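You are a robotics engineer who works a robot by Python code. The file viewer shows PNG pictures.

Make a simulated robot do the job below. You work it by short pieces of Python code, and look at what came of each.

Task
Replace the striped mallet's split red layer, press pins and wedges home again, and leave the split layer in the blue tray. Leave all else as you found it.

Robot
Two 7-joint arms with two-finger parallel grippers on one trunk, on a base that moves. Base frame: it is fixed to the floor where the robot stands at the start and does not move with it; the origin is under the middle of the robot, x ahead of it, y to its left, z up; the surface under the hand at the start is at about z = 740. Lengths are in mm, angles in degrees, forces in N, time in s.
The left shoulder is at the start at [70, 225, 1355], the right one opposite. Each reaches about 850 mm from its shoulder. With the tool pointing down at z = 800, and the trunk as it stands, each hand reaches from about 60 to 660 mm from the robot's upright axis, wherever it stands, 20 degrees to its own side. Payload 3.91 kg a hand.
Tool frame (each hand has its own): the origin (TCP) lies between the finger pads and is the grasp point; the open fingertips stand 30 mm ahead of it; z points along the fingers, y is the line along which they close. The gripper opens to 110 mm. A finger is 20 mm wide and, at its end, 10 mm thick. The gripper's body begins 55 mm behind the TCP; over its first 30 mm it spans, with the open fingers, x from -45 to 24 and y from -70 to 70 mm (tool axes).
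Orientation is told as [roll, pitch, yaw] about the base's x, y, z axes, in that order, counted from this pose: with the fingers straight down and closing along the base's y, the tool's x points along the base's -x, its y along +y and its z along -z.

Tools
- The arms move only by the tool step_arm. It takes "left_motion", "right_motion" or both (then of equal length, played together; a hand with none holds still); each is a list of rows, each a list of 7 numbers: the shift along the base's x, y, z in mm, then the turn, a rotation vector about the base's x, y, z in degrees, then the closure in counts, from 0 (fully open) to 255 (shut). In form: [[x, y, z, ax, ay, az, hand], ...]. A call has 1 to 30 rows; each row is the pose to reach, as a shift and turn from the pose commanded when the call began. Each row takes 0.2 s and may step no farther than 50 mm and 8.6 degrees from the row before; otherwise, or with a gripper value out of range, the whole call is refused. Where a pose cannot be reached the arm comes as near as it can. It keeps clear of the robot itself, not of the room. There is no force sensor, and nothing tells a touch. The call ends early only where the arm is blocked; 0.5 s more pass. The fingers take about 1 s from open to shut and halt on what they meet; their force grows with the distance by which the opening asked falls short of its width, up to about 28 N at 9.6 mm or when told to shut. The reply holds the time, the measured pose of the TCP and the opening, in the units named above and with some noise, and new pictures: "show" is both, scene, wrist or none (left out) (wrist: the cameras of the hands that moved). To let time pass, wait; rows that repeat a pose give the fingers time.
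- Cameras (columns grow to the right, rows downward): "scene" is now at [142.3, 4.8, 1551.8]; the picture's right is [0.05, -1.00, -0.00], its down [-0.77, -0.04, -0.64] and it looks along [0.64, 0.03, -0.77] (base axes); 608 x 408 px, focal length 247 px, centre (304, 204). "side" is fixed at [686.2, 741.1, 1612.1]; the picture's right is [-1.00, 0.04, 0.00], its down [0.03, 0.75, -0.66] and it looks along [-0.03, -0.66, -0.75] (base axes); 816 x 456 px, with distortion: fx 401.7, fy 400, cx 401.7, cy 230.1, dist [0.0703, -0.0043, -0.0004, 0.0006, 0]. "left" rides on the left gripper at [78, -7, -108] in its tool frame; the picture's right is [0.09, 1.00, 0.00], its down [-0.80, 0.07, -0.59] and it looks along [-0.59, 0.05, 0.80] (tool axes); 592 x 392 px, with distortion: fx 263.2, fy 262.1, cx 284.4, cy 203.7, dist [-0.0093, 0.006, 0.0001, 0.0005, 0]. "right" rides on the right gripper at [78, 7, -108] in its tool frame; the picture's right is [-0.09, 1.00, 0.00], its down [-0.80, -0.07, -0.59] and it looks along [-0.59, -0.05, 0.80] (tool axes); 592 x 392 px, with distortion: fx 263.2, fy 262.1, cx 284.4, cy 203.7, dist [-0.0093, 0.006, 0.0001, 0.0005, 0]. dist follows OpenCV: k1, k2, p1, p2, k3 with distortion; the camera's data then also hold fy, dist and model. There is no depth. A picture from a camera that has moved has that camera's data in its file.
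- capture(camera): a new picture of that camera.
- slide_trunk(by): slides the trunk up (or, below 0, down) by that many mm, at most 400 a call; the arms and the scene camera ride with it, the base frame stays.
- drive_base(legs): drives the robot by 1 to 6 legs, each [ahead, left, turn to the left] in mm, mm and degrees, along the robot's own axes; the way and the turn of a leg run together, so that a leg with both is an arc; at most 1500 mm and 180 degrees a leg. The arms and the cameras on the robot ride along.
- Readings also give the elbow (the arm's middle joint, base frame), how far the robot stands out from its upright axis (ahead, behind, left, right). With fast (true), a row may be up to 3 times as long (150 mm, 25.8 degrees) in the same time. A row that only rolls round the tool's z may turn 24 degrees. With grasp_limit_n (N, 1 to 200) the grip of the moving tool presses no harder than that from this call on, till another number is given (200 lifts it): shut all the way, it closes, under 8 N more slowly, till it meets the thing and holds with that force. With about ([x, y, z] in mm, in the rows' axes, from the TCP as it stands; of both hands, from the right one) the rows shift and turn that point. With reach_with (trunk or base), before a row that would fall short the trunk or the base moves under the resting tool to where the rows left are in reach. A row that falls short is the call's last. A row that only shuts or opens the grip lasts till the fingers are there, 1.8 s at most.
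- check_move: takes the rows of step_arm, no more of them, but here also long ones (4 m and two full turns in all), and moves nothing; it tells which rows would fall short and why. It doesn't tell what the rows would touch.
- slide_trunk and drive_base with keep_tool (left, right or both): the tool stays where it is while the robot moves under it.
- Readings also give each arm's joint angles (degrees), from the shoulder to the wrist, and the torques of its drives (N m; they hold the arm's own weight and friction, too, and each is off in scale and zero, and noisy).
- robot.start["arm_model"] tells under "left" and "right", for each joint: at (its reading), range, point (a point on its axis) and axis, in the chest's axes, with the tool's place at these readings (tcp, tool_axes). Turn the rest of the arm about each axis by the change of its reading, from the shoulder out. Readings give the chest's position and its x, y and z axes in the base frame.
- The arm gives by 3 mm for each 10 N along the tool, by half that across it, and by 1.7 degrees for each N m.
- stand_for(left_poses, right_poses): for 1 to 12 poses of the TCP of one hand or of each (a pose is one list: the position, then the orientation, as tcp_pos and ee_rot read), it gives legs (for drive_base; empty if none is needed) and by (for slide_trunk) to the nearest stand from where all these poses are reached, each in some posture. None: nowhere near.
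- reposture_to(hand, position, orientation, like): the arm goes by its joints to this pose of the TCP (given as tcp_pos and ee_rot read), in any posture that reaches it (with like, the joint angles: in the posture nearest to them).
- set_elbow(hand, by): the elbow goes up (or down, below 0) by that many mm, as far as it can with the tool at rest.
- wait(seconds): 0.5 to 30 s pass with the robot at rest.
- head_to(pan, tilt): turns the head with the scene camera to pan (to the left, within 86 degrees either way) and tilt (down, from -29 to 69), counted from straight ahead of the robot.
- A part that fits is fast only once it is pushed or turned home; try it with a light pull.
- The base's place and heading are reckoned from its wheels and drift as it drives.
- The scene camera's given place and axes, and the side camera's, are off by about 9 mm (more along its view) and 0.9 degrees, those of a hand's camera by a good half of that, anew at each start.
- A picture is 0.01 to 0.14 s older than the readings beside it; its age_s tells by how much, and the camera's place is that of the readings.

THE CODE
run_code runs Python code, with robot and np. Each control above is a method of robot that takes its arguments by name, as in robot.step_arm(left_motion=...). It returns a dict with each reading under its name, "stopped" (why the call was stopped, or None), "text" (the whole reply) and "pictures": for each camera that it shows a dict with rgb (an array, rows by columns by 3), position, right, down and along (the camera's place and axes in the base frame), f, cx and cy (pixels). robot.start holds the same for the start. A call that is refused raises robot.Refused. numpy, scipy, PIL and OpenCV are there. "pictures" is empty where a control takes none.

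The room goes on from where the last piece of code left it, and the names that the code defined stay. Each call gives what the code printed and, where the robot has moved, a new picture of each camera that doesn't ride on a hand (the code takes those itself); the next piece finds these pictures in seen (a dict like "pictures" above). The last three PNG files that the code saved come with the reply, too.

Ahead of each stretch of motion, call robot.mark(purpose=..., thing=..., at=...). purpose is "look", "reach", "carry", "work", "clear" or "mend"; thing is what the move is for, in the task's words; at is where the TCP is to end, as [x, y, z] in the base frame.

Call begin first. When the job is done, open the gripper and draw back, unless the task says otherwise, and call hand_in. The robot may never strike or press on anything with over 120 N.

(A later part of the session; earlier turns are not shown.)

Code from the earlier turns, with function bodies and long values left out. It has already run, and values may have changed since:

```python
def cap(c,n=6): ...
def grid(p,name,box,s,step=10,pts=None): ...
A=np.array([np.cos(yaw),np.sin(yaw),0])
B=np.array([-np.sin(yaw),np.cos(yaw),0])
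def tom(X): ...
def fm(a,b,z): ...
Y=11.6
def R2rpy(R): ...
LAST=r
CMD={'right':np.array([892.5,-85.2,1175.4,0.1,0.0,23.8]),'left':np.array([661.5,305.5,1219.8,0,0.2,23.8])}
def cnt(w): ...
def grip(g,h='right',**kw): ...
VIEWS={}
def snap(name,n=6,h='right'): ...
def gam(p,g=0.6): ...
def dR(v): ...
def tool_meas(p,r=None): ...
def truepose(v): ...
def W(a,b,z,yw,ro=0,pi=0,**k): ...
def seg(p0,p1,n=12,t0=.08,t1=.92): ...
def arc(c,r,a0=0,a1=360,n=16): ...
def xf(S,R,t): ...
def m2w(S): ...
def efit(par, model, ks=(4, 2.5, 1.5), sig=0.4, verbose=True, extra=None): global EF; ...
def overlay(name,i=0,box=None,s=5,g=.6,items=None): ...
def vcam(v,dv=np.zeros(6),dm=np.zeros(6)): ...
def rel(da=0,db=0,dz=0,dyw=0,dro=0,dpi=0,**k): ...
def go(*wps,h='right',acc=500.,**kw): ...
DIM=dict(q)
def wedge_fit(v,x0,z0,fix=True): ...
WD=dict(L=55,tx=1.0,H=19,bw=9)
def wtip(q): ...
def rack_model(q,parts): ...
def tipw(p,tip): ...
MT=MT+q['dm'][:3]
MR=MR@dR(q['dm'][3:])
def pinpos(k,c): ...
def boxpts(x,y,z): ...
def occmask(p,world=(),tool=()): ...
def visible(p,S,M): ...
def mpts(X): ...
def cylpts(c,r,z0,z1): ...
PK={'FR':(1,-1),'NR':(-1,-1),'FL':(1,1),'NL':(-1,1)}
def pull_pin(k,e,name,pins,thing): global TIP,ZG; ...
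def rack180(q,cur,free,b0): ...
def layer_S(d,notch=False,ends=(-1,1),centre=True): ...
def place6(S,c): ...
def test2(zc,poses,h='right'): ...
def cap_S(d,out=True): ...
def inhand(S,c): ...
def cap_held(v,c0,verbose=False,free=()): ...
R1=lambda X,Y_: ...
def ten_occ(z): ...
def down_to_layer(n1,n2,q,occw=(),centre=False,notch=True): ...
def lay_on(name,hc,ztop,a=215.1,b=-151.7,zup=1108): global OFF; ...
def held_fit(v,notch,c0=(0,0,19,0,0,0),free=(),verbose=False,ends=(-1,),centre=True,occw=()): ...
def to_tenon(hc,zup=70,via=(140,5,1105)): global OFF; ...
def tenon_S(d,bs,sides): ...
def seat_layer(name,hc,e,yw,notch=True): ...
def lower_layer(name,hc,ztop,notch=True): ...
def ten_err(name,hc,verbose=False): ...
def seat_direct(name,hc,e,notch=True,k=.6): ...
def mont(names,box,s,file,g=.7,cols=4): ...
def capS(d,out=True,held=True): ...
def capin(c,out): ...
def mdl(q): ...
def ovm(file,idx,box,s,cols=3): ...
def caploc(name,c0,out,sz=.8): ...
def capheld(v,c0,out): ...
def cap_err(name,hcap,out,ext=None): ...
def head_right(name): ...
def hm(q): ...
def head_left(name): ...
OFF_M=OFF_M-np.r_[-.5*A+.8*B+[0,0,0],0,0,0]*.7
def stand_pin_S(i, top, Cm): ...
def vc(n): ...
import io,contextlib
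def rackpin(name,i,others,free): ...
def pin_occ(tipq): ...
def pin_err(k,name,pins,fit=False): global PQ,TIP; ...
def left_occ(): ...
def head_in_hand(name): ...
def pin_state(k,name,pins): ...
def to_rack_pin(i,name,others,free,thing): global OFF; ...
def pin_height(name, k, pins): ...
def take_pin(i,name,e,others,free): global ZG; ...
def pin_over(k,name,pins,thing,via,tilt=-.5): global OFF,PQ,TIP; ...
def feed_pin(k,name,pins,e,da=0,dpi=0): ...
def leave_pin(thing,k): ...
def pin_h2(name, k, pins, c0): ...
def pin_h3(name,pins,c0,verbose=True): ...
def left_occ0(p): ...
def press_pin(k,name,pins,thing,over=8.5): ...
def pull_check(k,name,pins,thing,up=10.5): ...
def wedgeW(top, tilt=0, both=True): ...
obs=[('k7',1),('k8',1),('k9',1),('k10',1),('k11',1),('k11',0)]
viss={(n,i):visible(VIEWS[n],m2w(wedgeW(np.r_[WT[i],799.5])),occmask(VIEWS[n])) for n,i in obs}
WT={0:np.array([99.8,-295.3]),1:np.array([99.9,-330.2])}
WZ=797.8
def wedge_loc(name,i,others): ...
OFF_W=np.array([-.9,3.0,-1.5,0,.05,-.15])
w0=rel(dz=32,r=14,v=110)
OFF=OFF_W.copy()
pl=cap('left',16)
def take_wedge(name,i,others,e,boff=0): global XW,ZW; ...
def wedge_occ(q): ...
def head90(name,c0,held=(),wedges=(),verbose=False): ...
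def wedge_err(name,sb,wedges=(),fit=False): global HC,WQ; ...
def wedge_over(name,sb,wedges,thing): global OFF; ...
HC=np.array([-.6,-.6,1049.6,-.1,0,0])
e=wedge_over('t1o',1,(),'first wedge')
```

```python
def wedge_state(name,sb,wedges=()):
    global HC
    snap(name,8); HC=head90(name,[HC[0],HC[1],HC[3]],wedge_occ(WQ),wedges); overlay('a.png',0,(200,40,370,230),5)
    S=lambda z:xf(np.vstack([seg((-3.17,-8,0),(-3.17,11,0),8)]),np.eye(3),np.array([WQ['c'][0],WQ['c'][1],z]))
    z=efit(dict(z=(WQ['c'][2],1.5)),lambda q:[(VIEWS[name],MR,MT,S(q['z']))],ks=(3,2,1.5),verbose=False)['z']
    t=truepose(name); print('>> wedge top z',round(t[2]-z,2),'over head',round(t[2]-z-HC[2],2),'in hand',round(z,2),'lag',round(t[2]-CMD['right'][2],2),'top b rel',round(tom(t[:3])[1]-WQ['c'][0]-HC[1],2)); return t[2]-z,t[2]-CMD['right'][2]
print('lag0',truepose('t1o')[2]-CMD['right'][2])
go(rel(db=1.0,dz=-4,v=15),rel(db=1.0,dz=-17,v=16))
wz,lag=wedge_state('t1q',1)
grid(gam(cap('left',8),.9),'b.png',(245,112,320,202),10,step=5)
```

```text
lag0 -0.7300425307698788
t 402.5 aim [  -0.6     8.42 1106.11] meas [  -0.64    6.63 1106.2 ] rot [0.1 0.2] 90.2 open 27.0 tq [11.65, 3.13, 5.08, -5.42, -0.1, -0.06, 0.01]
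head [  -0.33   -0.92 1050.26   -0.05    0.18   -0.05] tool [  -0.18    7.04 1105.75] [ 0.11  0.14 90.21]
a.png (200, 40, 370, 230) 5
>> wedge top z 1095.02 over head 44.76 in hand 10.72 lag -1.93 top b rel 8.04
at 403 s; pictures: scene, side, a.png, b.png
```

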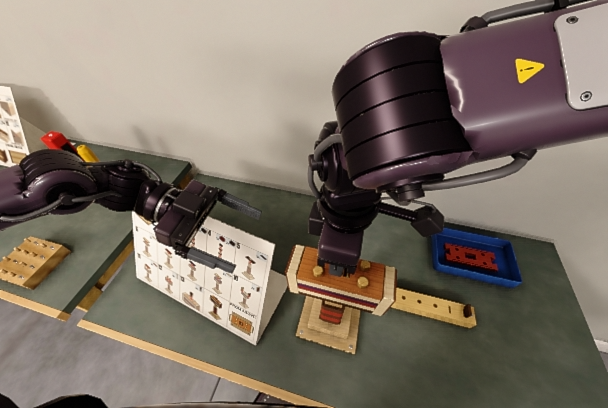

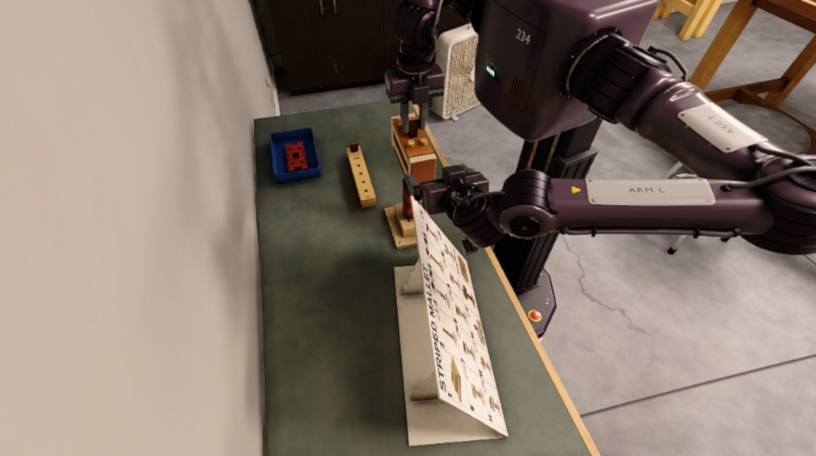

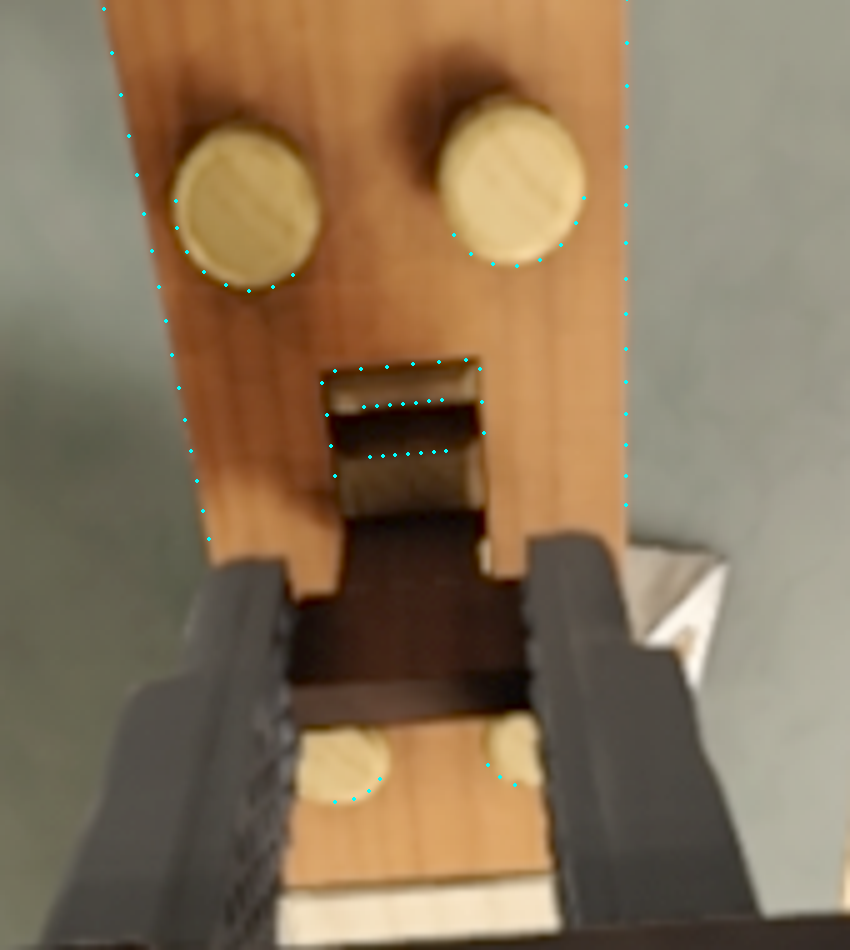

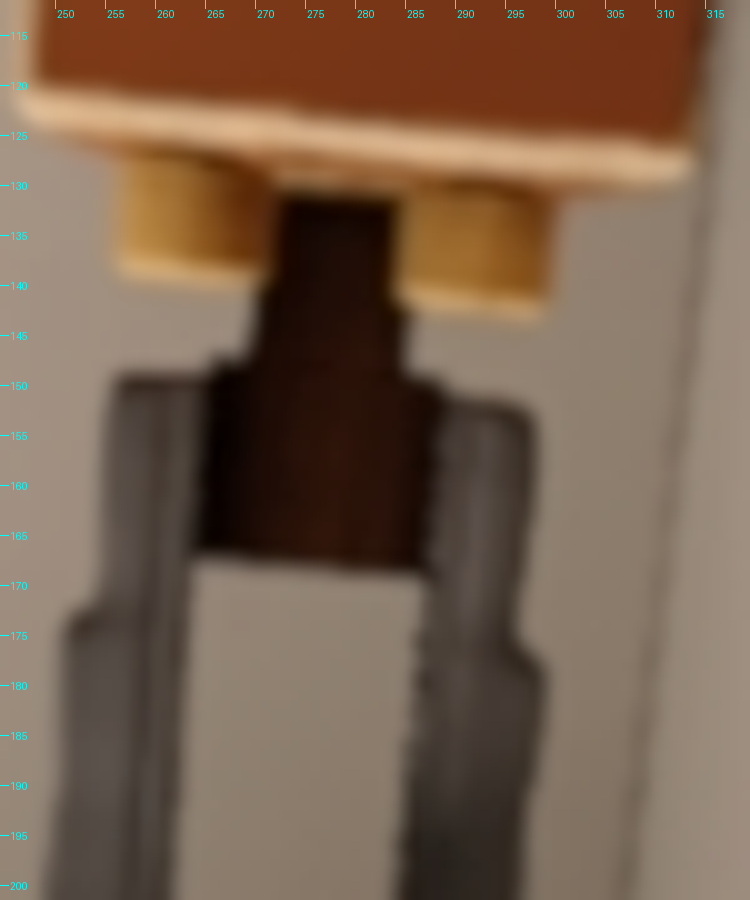

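```python
robot.mark(purpose='work',thing='first wedge (press home)',at=list(fm(HC[0],HC[1]+7.4,1085.7)))
go(rel(db=-.3,dz=-10,v=25),rel(db=-.3,dz=-29.5,v=15))
wz,lag=wedge_state('t1t',1)
grid(gam(cap('left',8),.9),'b.png',(245,112,320,182),12,step=5)
```

```text
t 404.6 aim [  -0.6     8.12 1076.61] meas [  -0.61    7.75 1085.4 ] rot [-0.2 -0.1] 90.1 open 27.3 tq [6.12, -1.07, 0.48, -1.85, 0.07, -0.03, 0.06]
head [  -0.53   -0.54 1049.88    0.01    0.27   -0.05] tool [  -0.61    7.68 1084.92] [-0.15 -0.16 90.09]
a.png (200, 40, 370, 230) 5
>> wedge top z 1074.99 over head 25.11 in hand 9.92 lag 6.74 top b rel 8.3
at 405 s; pictures: scene, side, a.png, b.png
```

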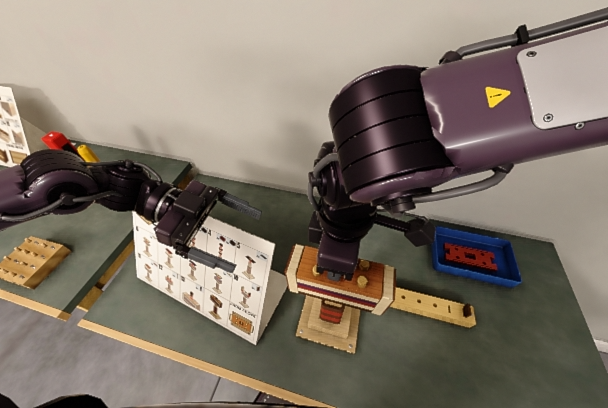

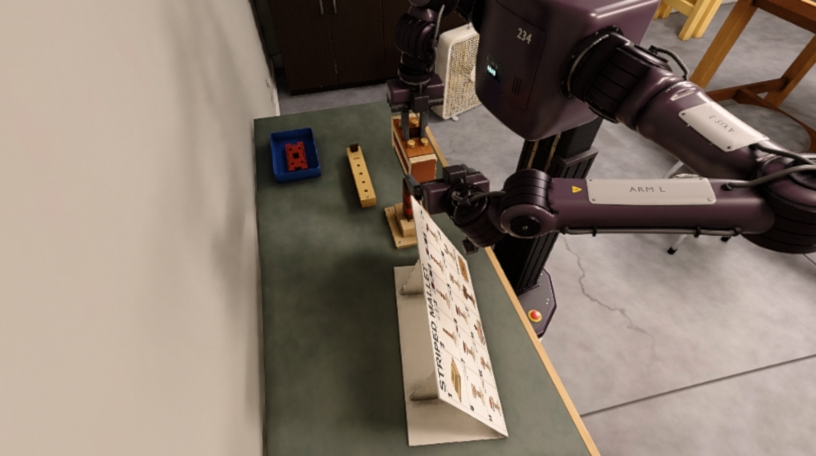

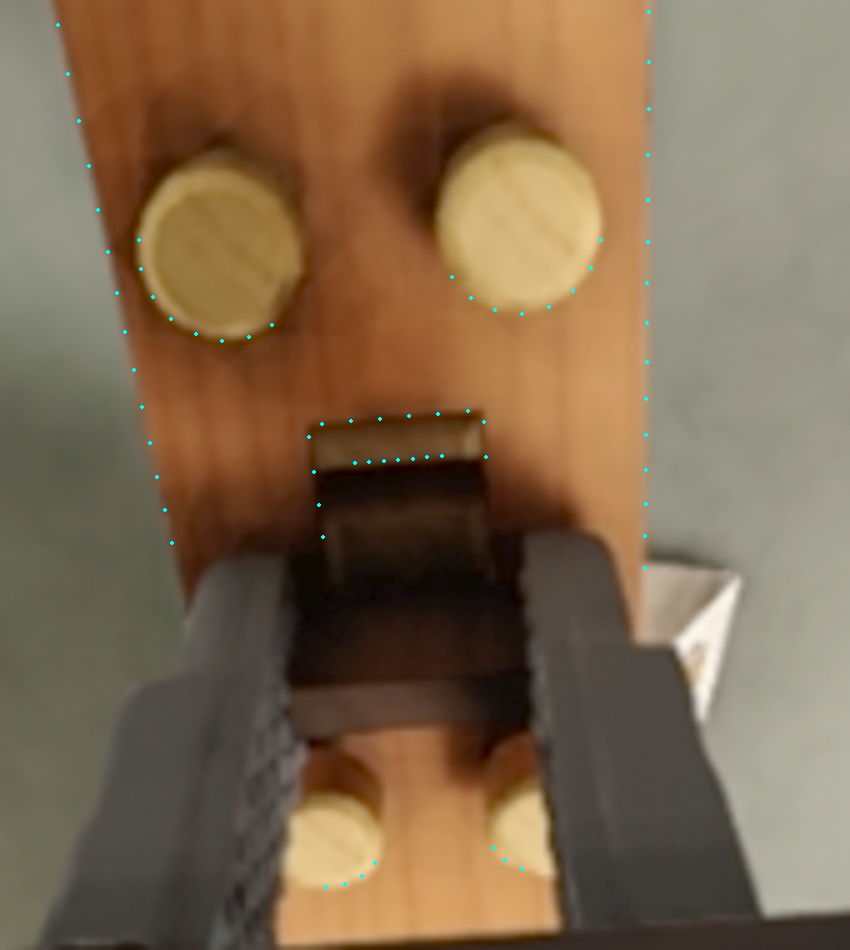

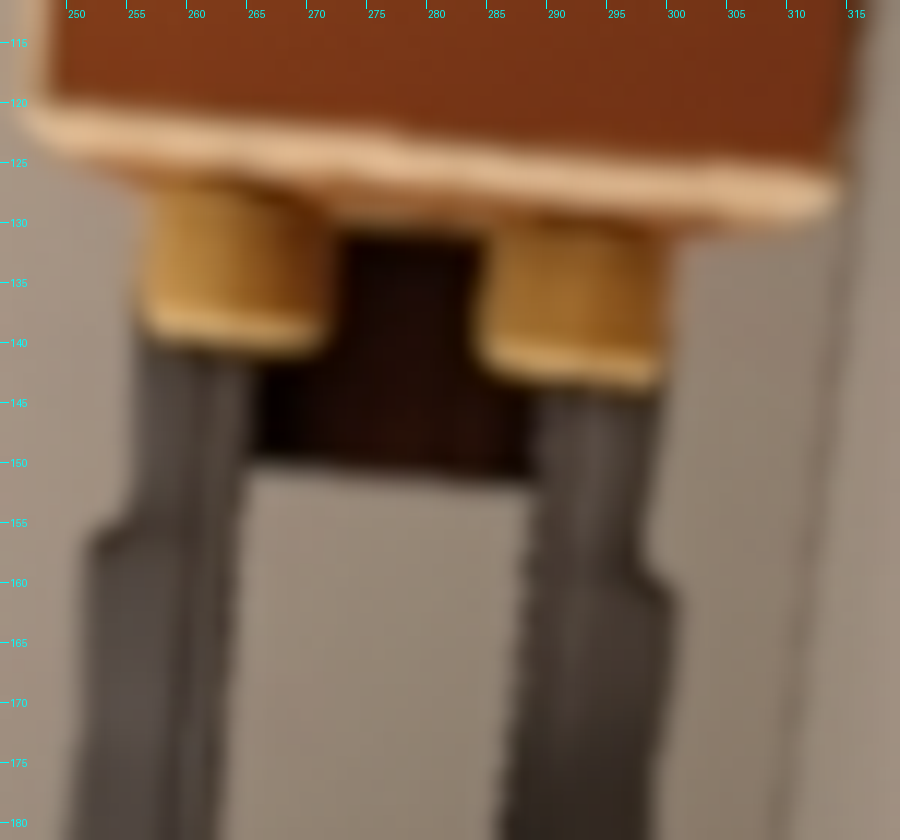

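```python
robot.mark(purpose='work',thing='first wedge (light pull to check)',at=list(fm(HC[0],HC[1]+7.4,1086.5)))
go(rel(dz=12,v=15))
wz,lag=wedge_state('t1u',1)
grid(gam(cap('left',8),.9),'b.png',(245,112,320,182),12,step=5)
mont(['w2g','t1t','t1u'],(215,60,355,225),4.3,'a.png',cols=3)
```

```text
t 405.9 aim [  -0.6     8.12 1088.61] meas [  -0.08    6.41 1085.5 ] rot [-0.1  0. ] 90.2 open 27.0 tq [12.99, 3.13, 6.23, -6.62, -0.26, 0.28, 0.02]
head [   0.15   -2.05 1049.76    0.11    0.27   -0.06] tool [   0.21    6.51 1084.7 ] [ 0.02 -0.07 90.19]
a.png (200, 40, 370, 230) 5
>> wedge top z 1074.88 over head 25.12 in hand 9.82 lag -5.48 top b rel 8.64
at 406 s; pictures: scene, side, b.png, a.png
```

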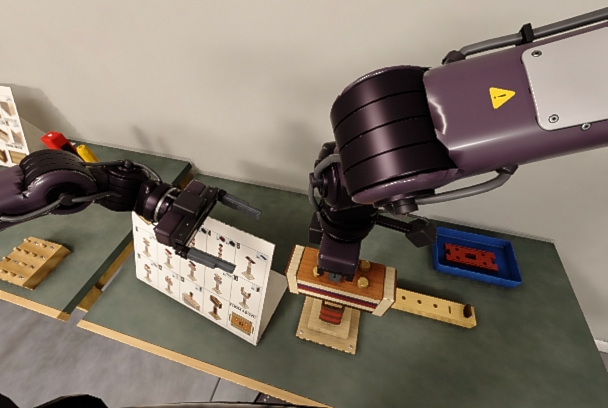

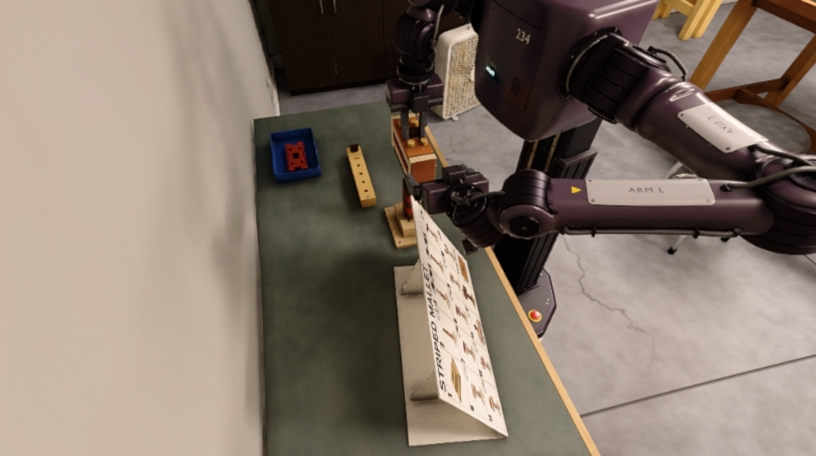

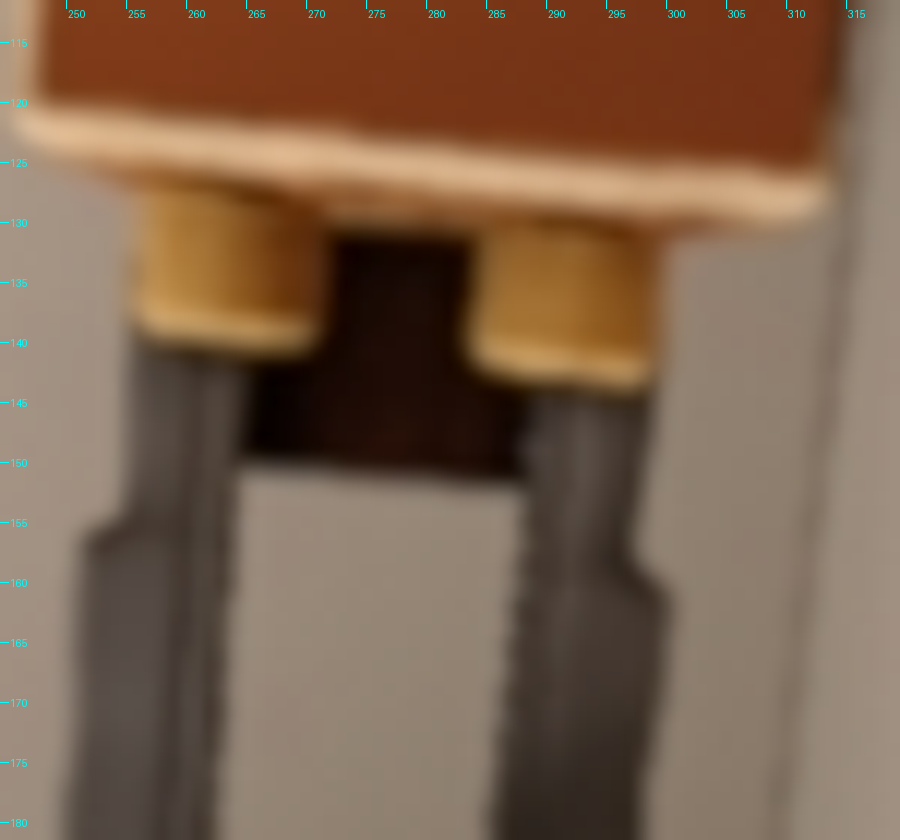

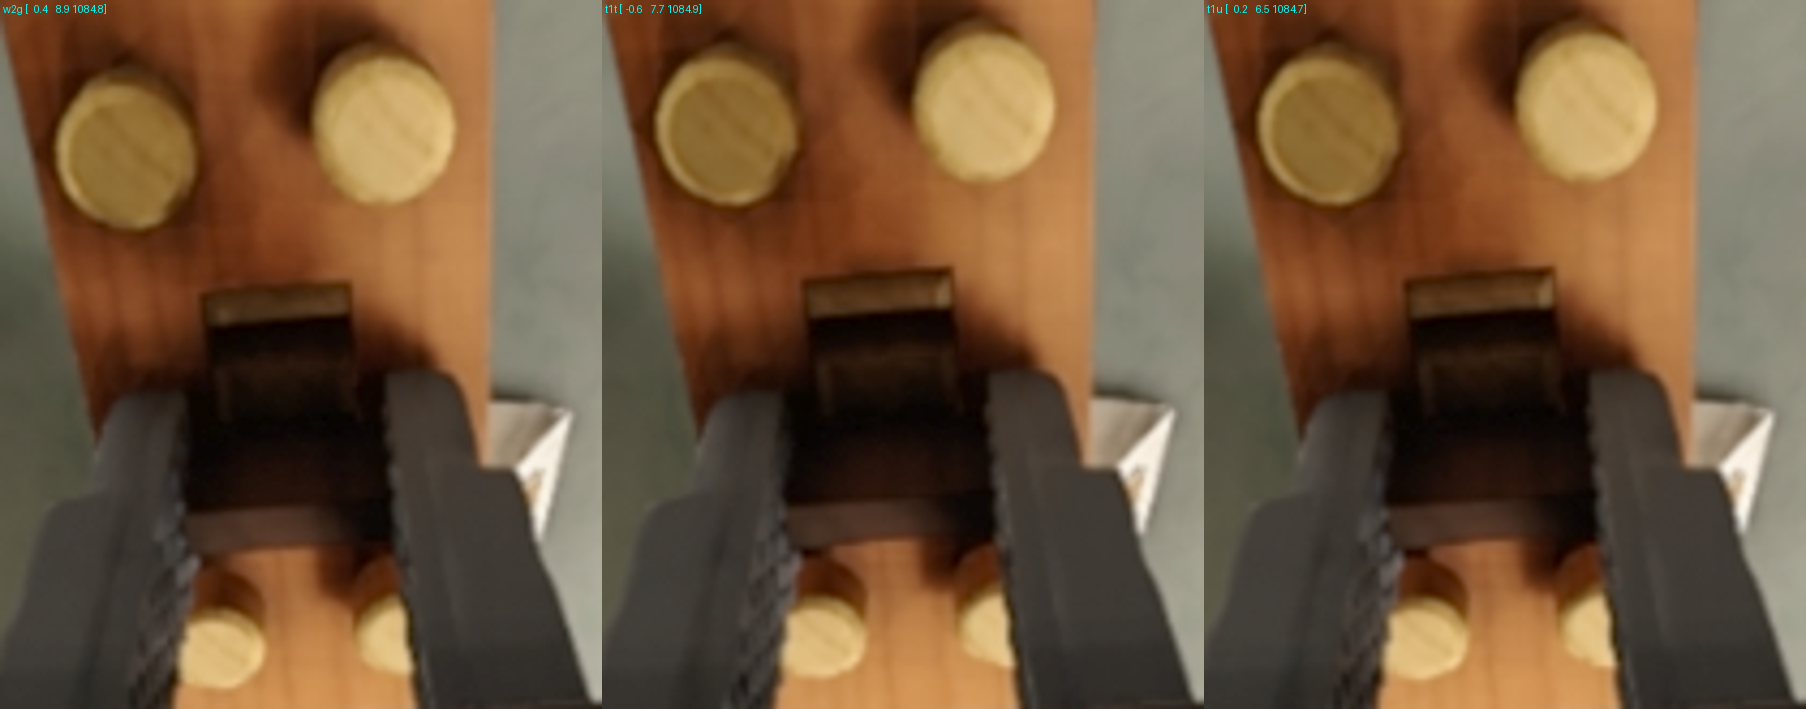

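```python
robot.mark(purpose='clear',thing='first wedge',at=list(fm(0,7,1125)))
go(rel(dz=-3.5,v=15),quiet=True); grip(cnt(42),quiet=True); snap('t1v',8); HC=head90('t1v',[HC[0],HC[1],HC[3]],(),(1,))
robot.mark(purpose='reach',thing='second wedge',at=list(fm(WT[1][0],WT[1][1]-3,809.3)))
w0=rel(dz=42,r=12,v=110); OFF=OFF_W.copy()+np.r_[-.6*A+.4*B,0,0,0]
b=WT[1][1]-3
go(w0,W(132,-90,1115,90,r=80),W(138,-245,985,90,r=80),W(WT[1][0],b,885,90,r=35),W(WT[1][0],b,826,90,v=90))
e=wedge_loc('t2a',1,[]); overlay('a.png',0,(200,50,370,220),4)
PL5=cap('left',16); grid(gam(PL5,.9),'b.png',(245,112,320,162),16,step=5)
```

```text
head [  -0.75   -1.08 1050.09   -0.21    0.27   -0.04] tool [  -1.57    7.8  1084.43] [-0.06 -0.04 90.12]
t 412.1 aim [  99.9 -333.2  826. ] meas [ 100.46 -331.78  826.  ] rot [-0.2  0. ] 90.1 open 42.0 tq [9.53, 0.52, 5.97, -0.39, -0.16, 0.01, 0.05]
tool [ 100.55 -332.79  826.52] d [ 0.39 -0.67  0.16] wedge [  99.88 -329.72] e [ -0.67   3.08 -28.72] [-0.06 -0.09 90.09]
a.png (200, 50, 370, 220) 4
at 412 s; pictures: scene, side, a.png, b.png
```

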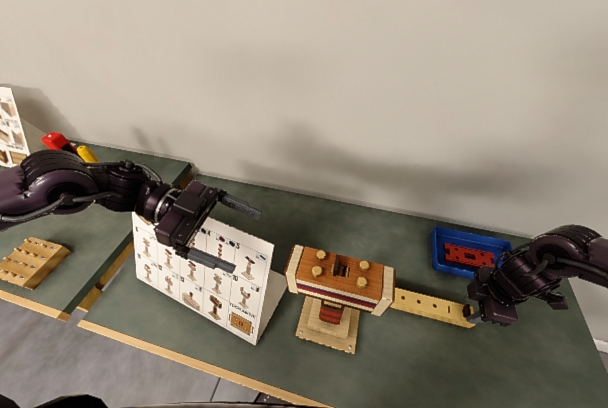

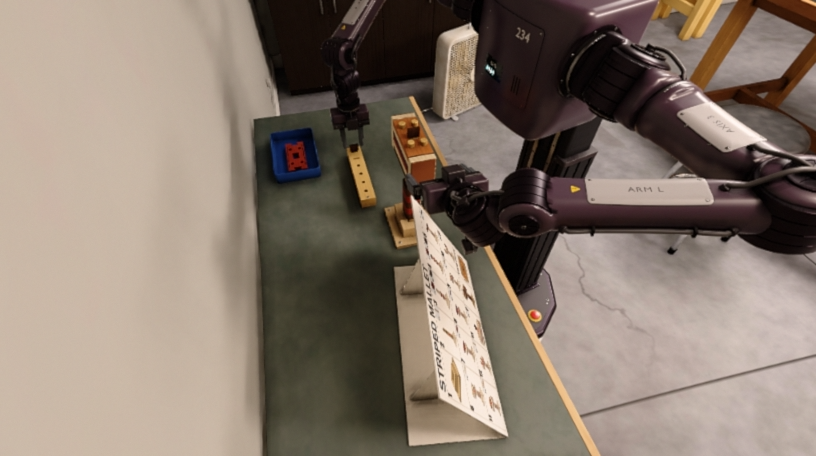

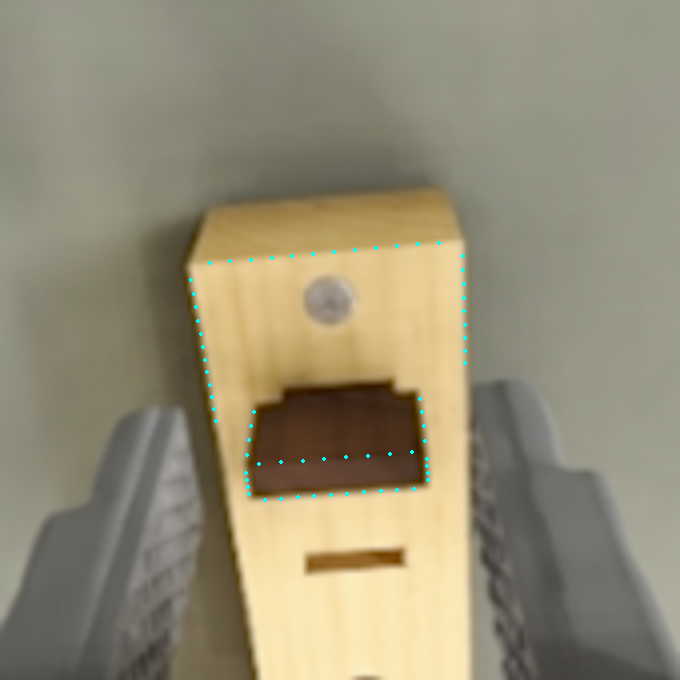

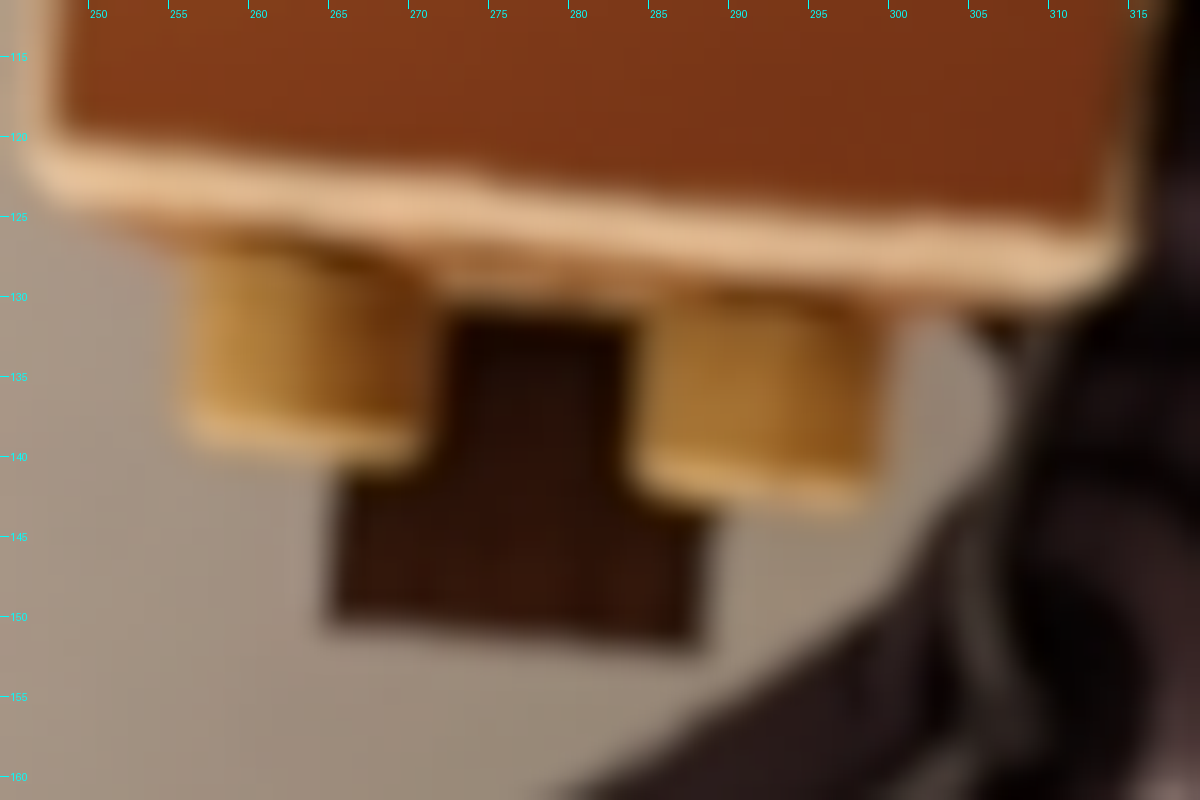

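```python
take_wedge('t2',1,[],e,boff=-3)
HC=np.array([-.5,-.6,1049.6,-.1,0,0])
OFF_M=OFF_M+np.r_[.4*A-.8*B,0,0,0]
e=wedge_over('t2o',-1,(1,),'second wedge')
```

```text
t 413.2 aim [  99.43 -333.14  808.78] meas [  99.81 -333.89  807.3 ] rot [-0.1  0. ] 90.1 open 42.0 tq [10.38, 1.48, 6.15, 0.33, -0.17, -0.04, -0.03]
tool [  99.67 -333.05  808.1 ] d [-0.02  0.4   0.66] wedge [  99.96 -329.79] e [  0.28   3.27 -10.3 ] [ 0.01 -0.05 90.14]
t 414.4 aim [  99.43 -333.14  808.78] meas [ 100.26 -333.68  807.3 ] rot [ 0.  -0.1] 90.1 open 27.0 tq [9.78, 0.93, 6.18, 0.08, -0.06, 0.03, 0.04]
ZW 10.856929592677773 XW -3.2650287150368626
t 419.7 aim [  -0.5   -11.31 1122.76] meas [  -0.9   -10.29 1121.4 ] rot [0. 0.] 90.1 open 27.0 tq [10.74, 1.93, 4.47, -6.1, -0.09, -0.02, 0.06]
wedge [-4.42 -0.05 10.59] 0.6843796330113713 -0.027063610320072554 tip [-3.76 -0.02 65.54]
b.png (230, 110, 340, 215) 8
head [  -0.08   -0.69 1050.7    -0.15    0.16   -0.02] tool [  -0.48  -10.65 1121.49] [ 0.11 -0.06 90.13]
a.png (200, 40, 370, 230) 5
tip err [-0.49  1.31  3.48]
at 420 s; pictures: scene, side, b.png, a.png
```

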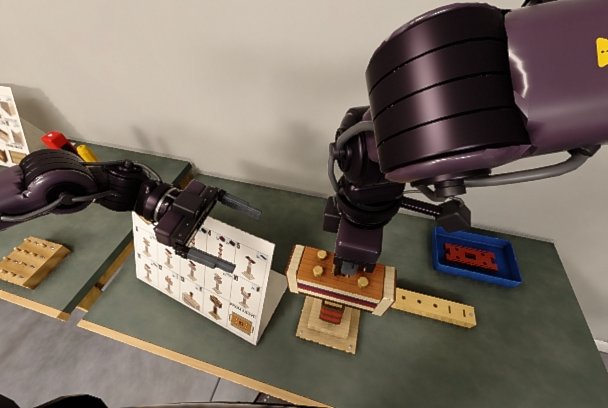

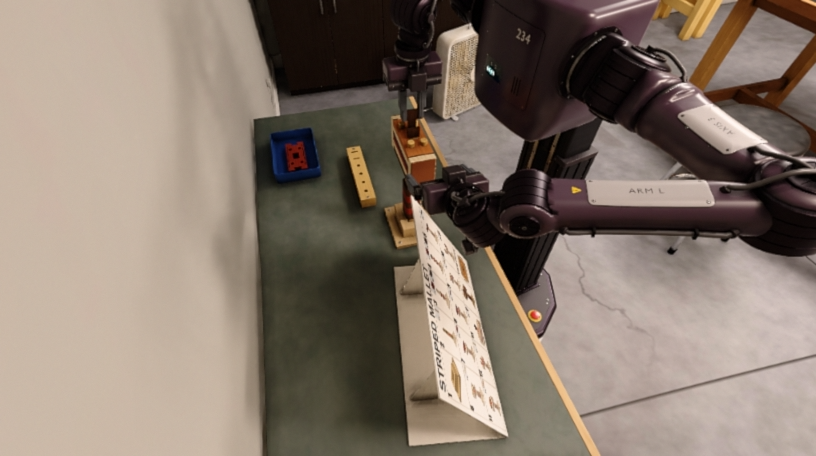

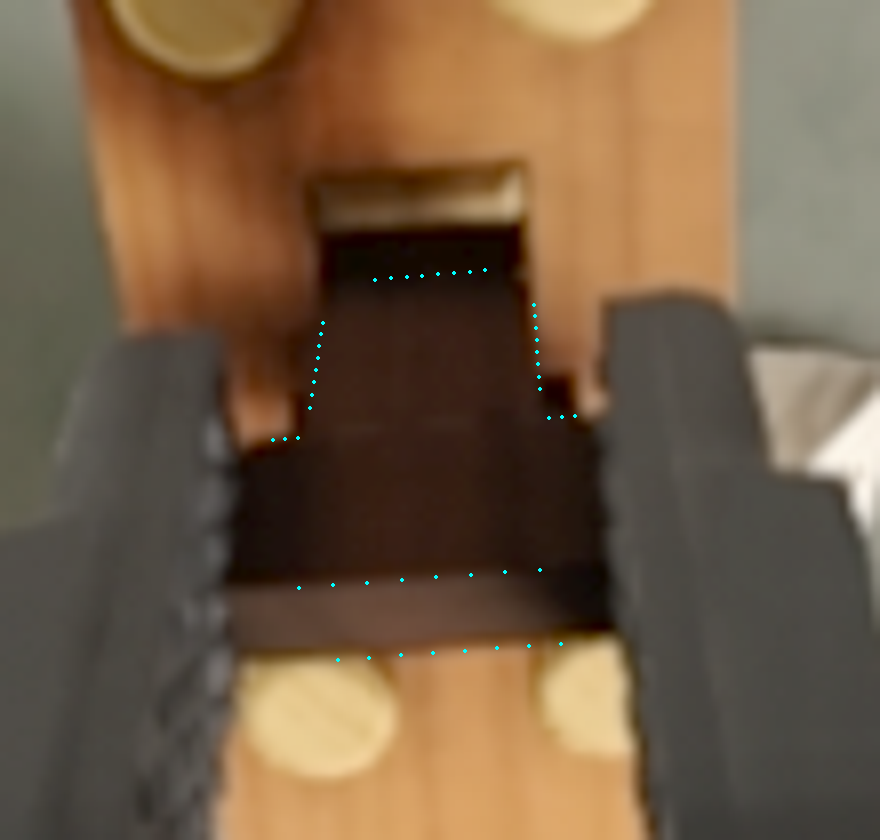

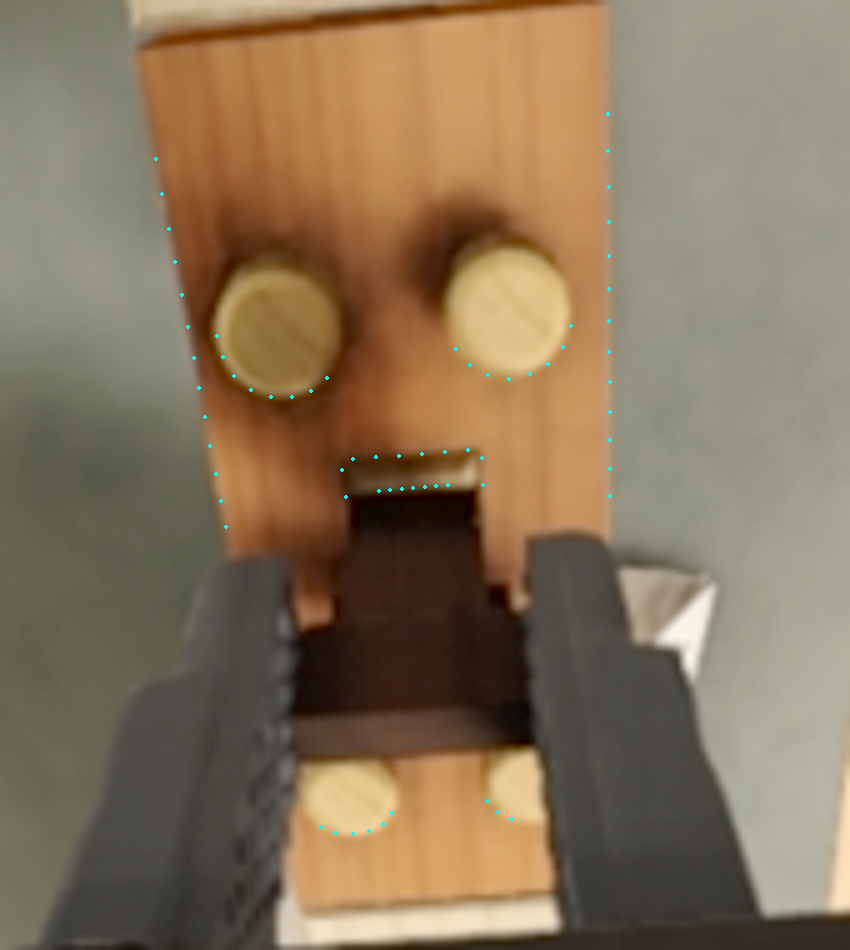

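```python
print('lag0',truepose('t2o')[2]-CMD['right'][2])
go(rel(da=.35,db=-.9,dz=-2.5,v=12),rel(da=.35,db=-.9,dz=-15.5,v=16))
wz,lag=wedge_state('t2q',-1,(1,))
grid(gam(cap('left',8),.9),'b.png',(245,112,320,202),10,step=5)
```

```text
lag0 -2.8385550656005307
t 421.2 aim [  -0.15  -12.21 1107.26] meas [   0.32  -11.78 1105.5 ] rot [0.  0.1] 90.2 open 27.0 tq [11.27, 1.68, 5.09, -5.88, 0.0, -0.12, 0.13]
head [  -0.41   -0.97 1049.72   -0.08    0.17    0.02] tool [   0.21  -11.4  1105.38] [ 0.15  0.02 90.19]
a.png (200, 40, 370, 230) 5
>> wedge top z 1096.31 over head 46.58 in hand 9.07 lag -3.45 top b rel -6.02
at 421 s; pictures: scene, side, a.png, b.png
```

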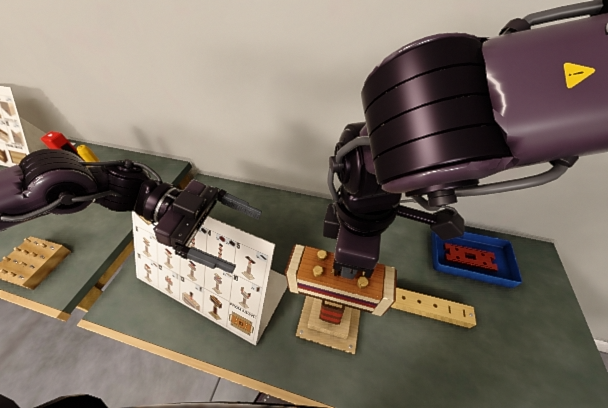

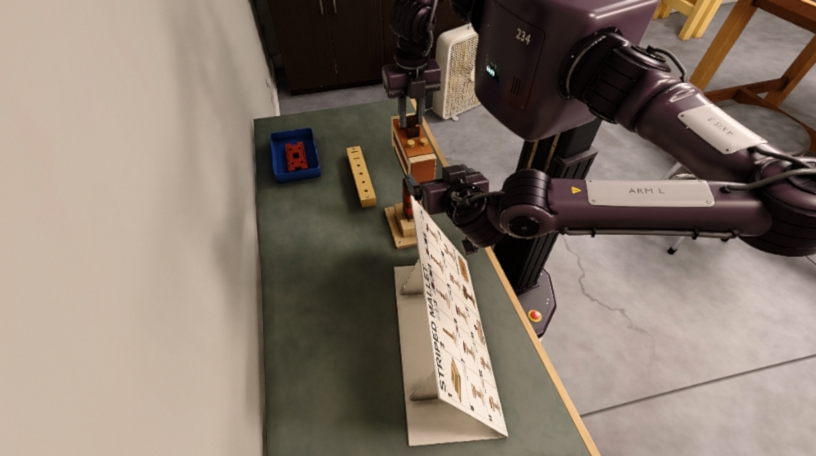

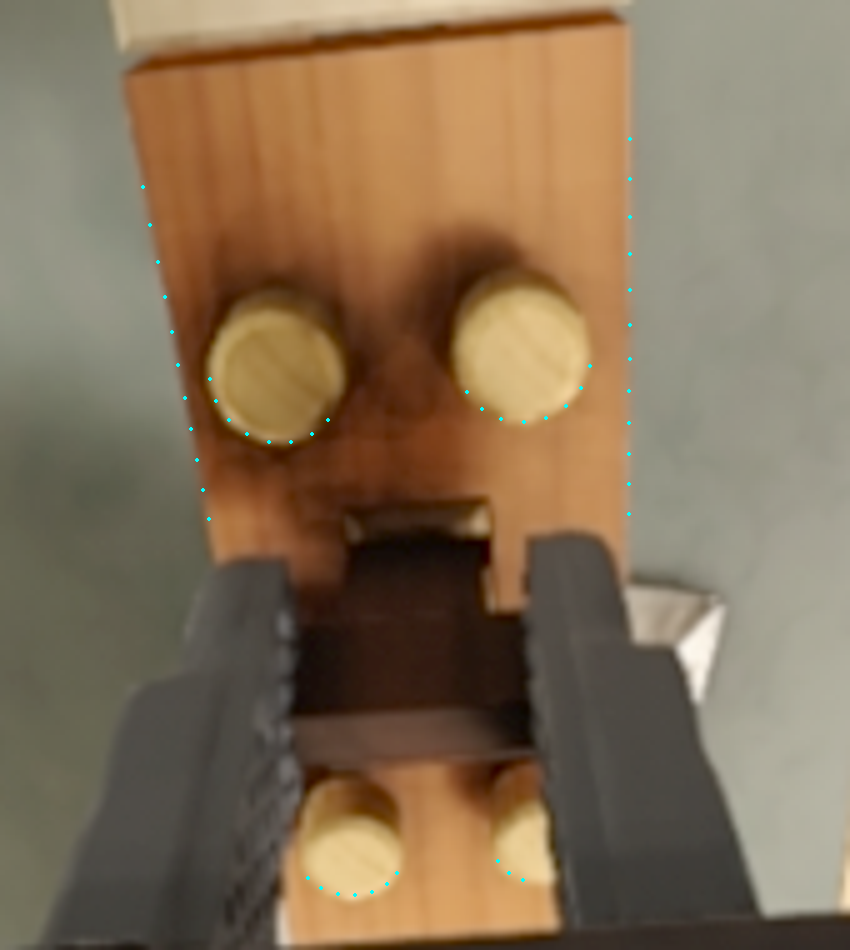

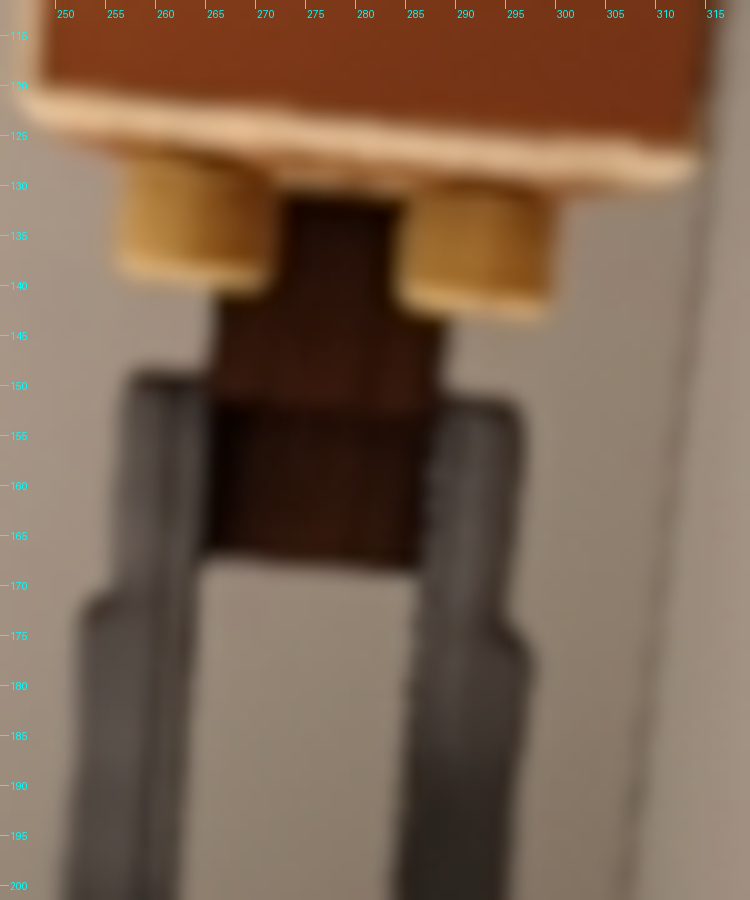

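```python
robot.mark(purpose='work',thing='second wedge (press home)',at=list(fm(HC[0],HC[1]-11.5,1085.5)))
go(rel(da=-.3,db=-.8,dz=-8,v=22),rel(da=-.3,db=-.8,dz=-30,v=15))
wz,lag=wedge_state('t2t',-1,(1,))
grid(gam(cap('left',12),.6),'b.png',(245,112,320,182),12,step=5)
```

```text
t 423.5 aim [  -0.45  -13.01 1077.26] meas [   0.26  -12.07 1084.1 ] rot [-0.1 -0.2] 90.1 open 27.0 tq [7.08, -0.44, 1.07, -1.84, -0.11, -0.05, 0.01]
head [  -0.48   -1.7  1049.57   -0.11    0.01    0.04] tool [  -0.54  -11.74 1084.54] [-0.02 -0.28 90.13]
a.png (200, 40, 370, 230) 5
>> wedge top z 1073.93 over head 24.36 in hand 10.61 lag 5.72 top b rel -5.62
at 424 s; pictures: scene, side, a.png, b.png
```

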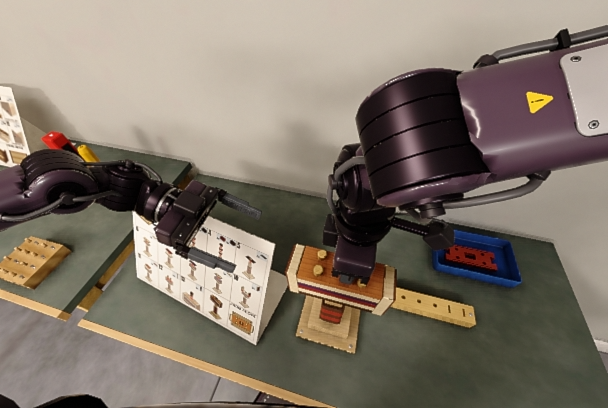

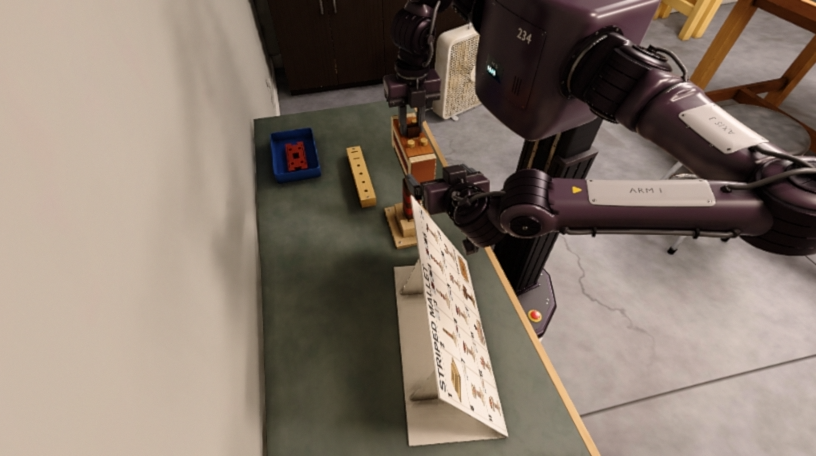

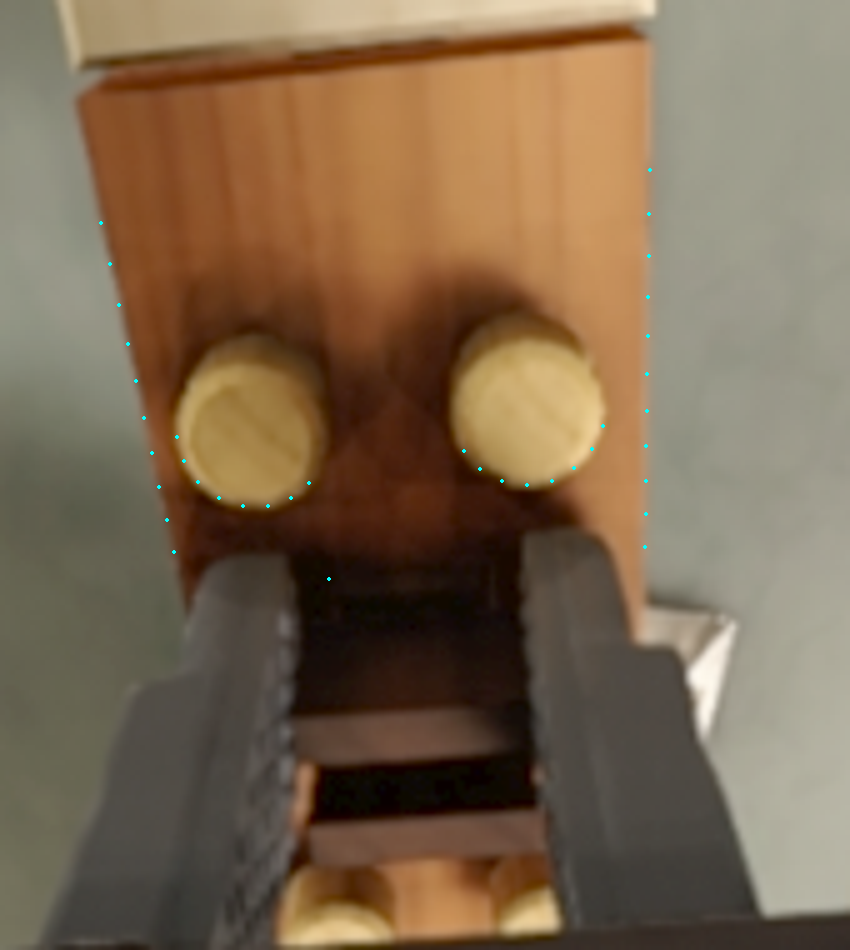

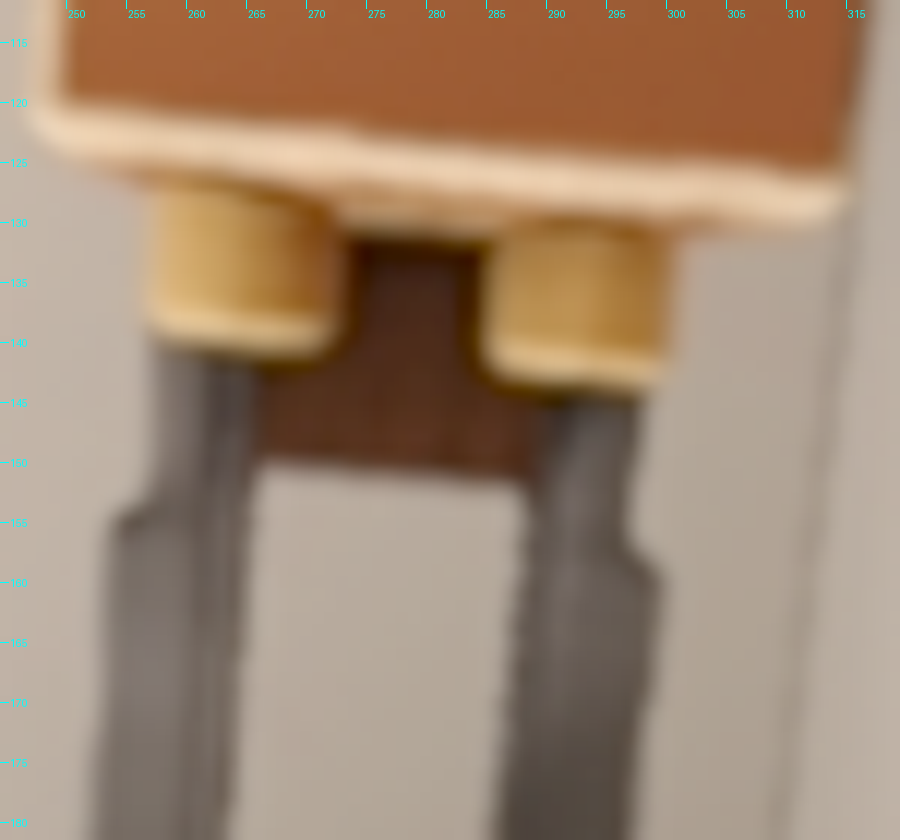

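```python
robot.mark(purpose='work',thing='second wedge (light pull to check)',at=list(fm(HC[0],HC[1]-11.5,1086)))
go(rel(dz=11.5,v=15))
wz,lag=wedge_state('t2u',-1,(1,))
grid(gam(cap('left',12),.6),'b.png',(245,112,320,182),12,step=5)
mont(['w1g','t2t','t2u'],(215,80,355,230),4.3,'a.png',cols=3)
```

```text
t 424.8 aim [  -0.45  -13.01 1088.76] meas [   0.33  -13.62 1085.8 ] rot [ 0.  -0.2] 90.1 open 27.0 tq [13.89, 3.28, 6.82, -6.2, -0.34, 0.19, 0.05]
head [   0.76   -3.37 1049.95   -0.3    -0.06    0.06] tool [   0.65  -13.56 1085.5 ] [ 0.16 -0.23 90.13]
a.png (200, 40, 370, 230) 5
>> wedge top z 1074.89 over head 24.94 in hand 10.6 lag -4.83 top b rel -5.78
at 425 s; pictures: scene, side, b.png, a.png
```

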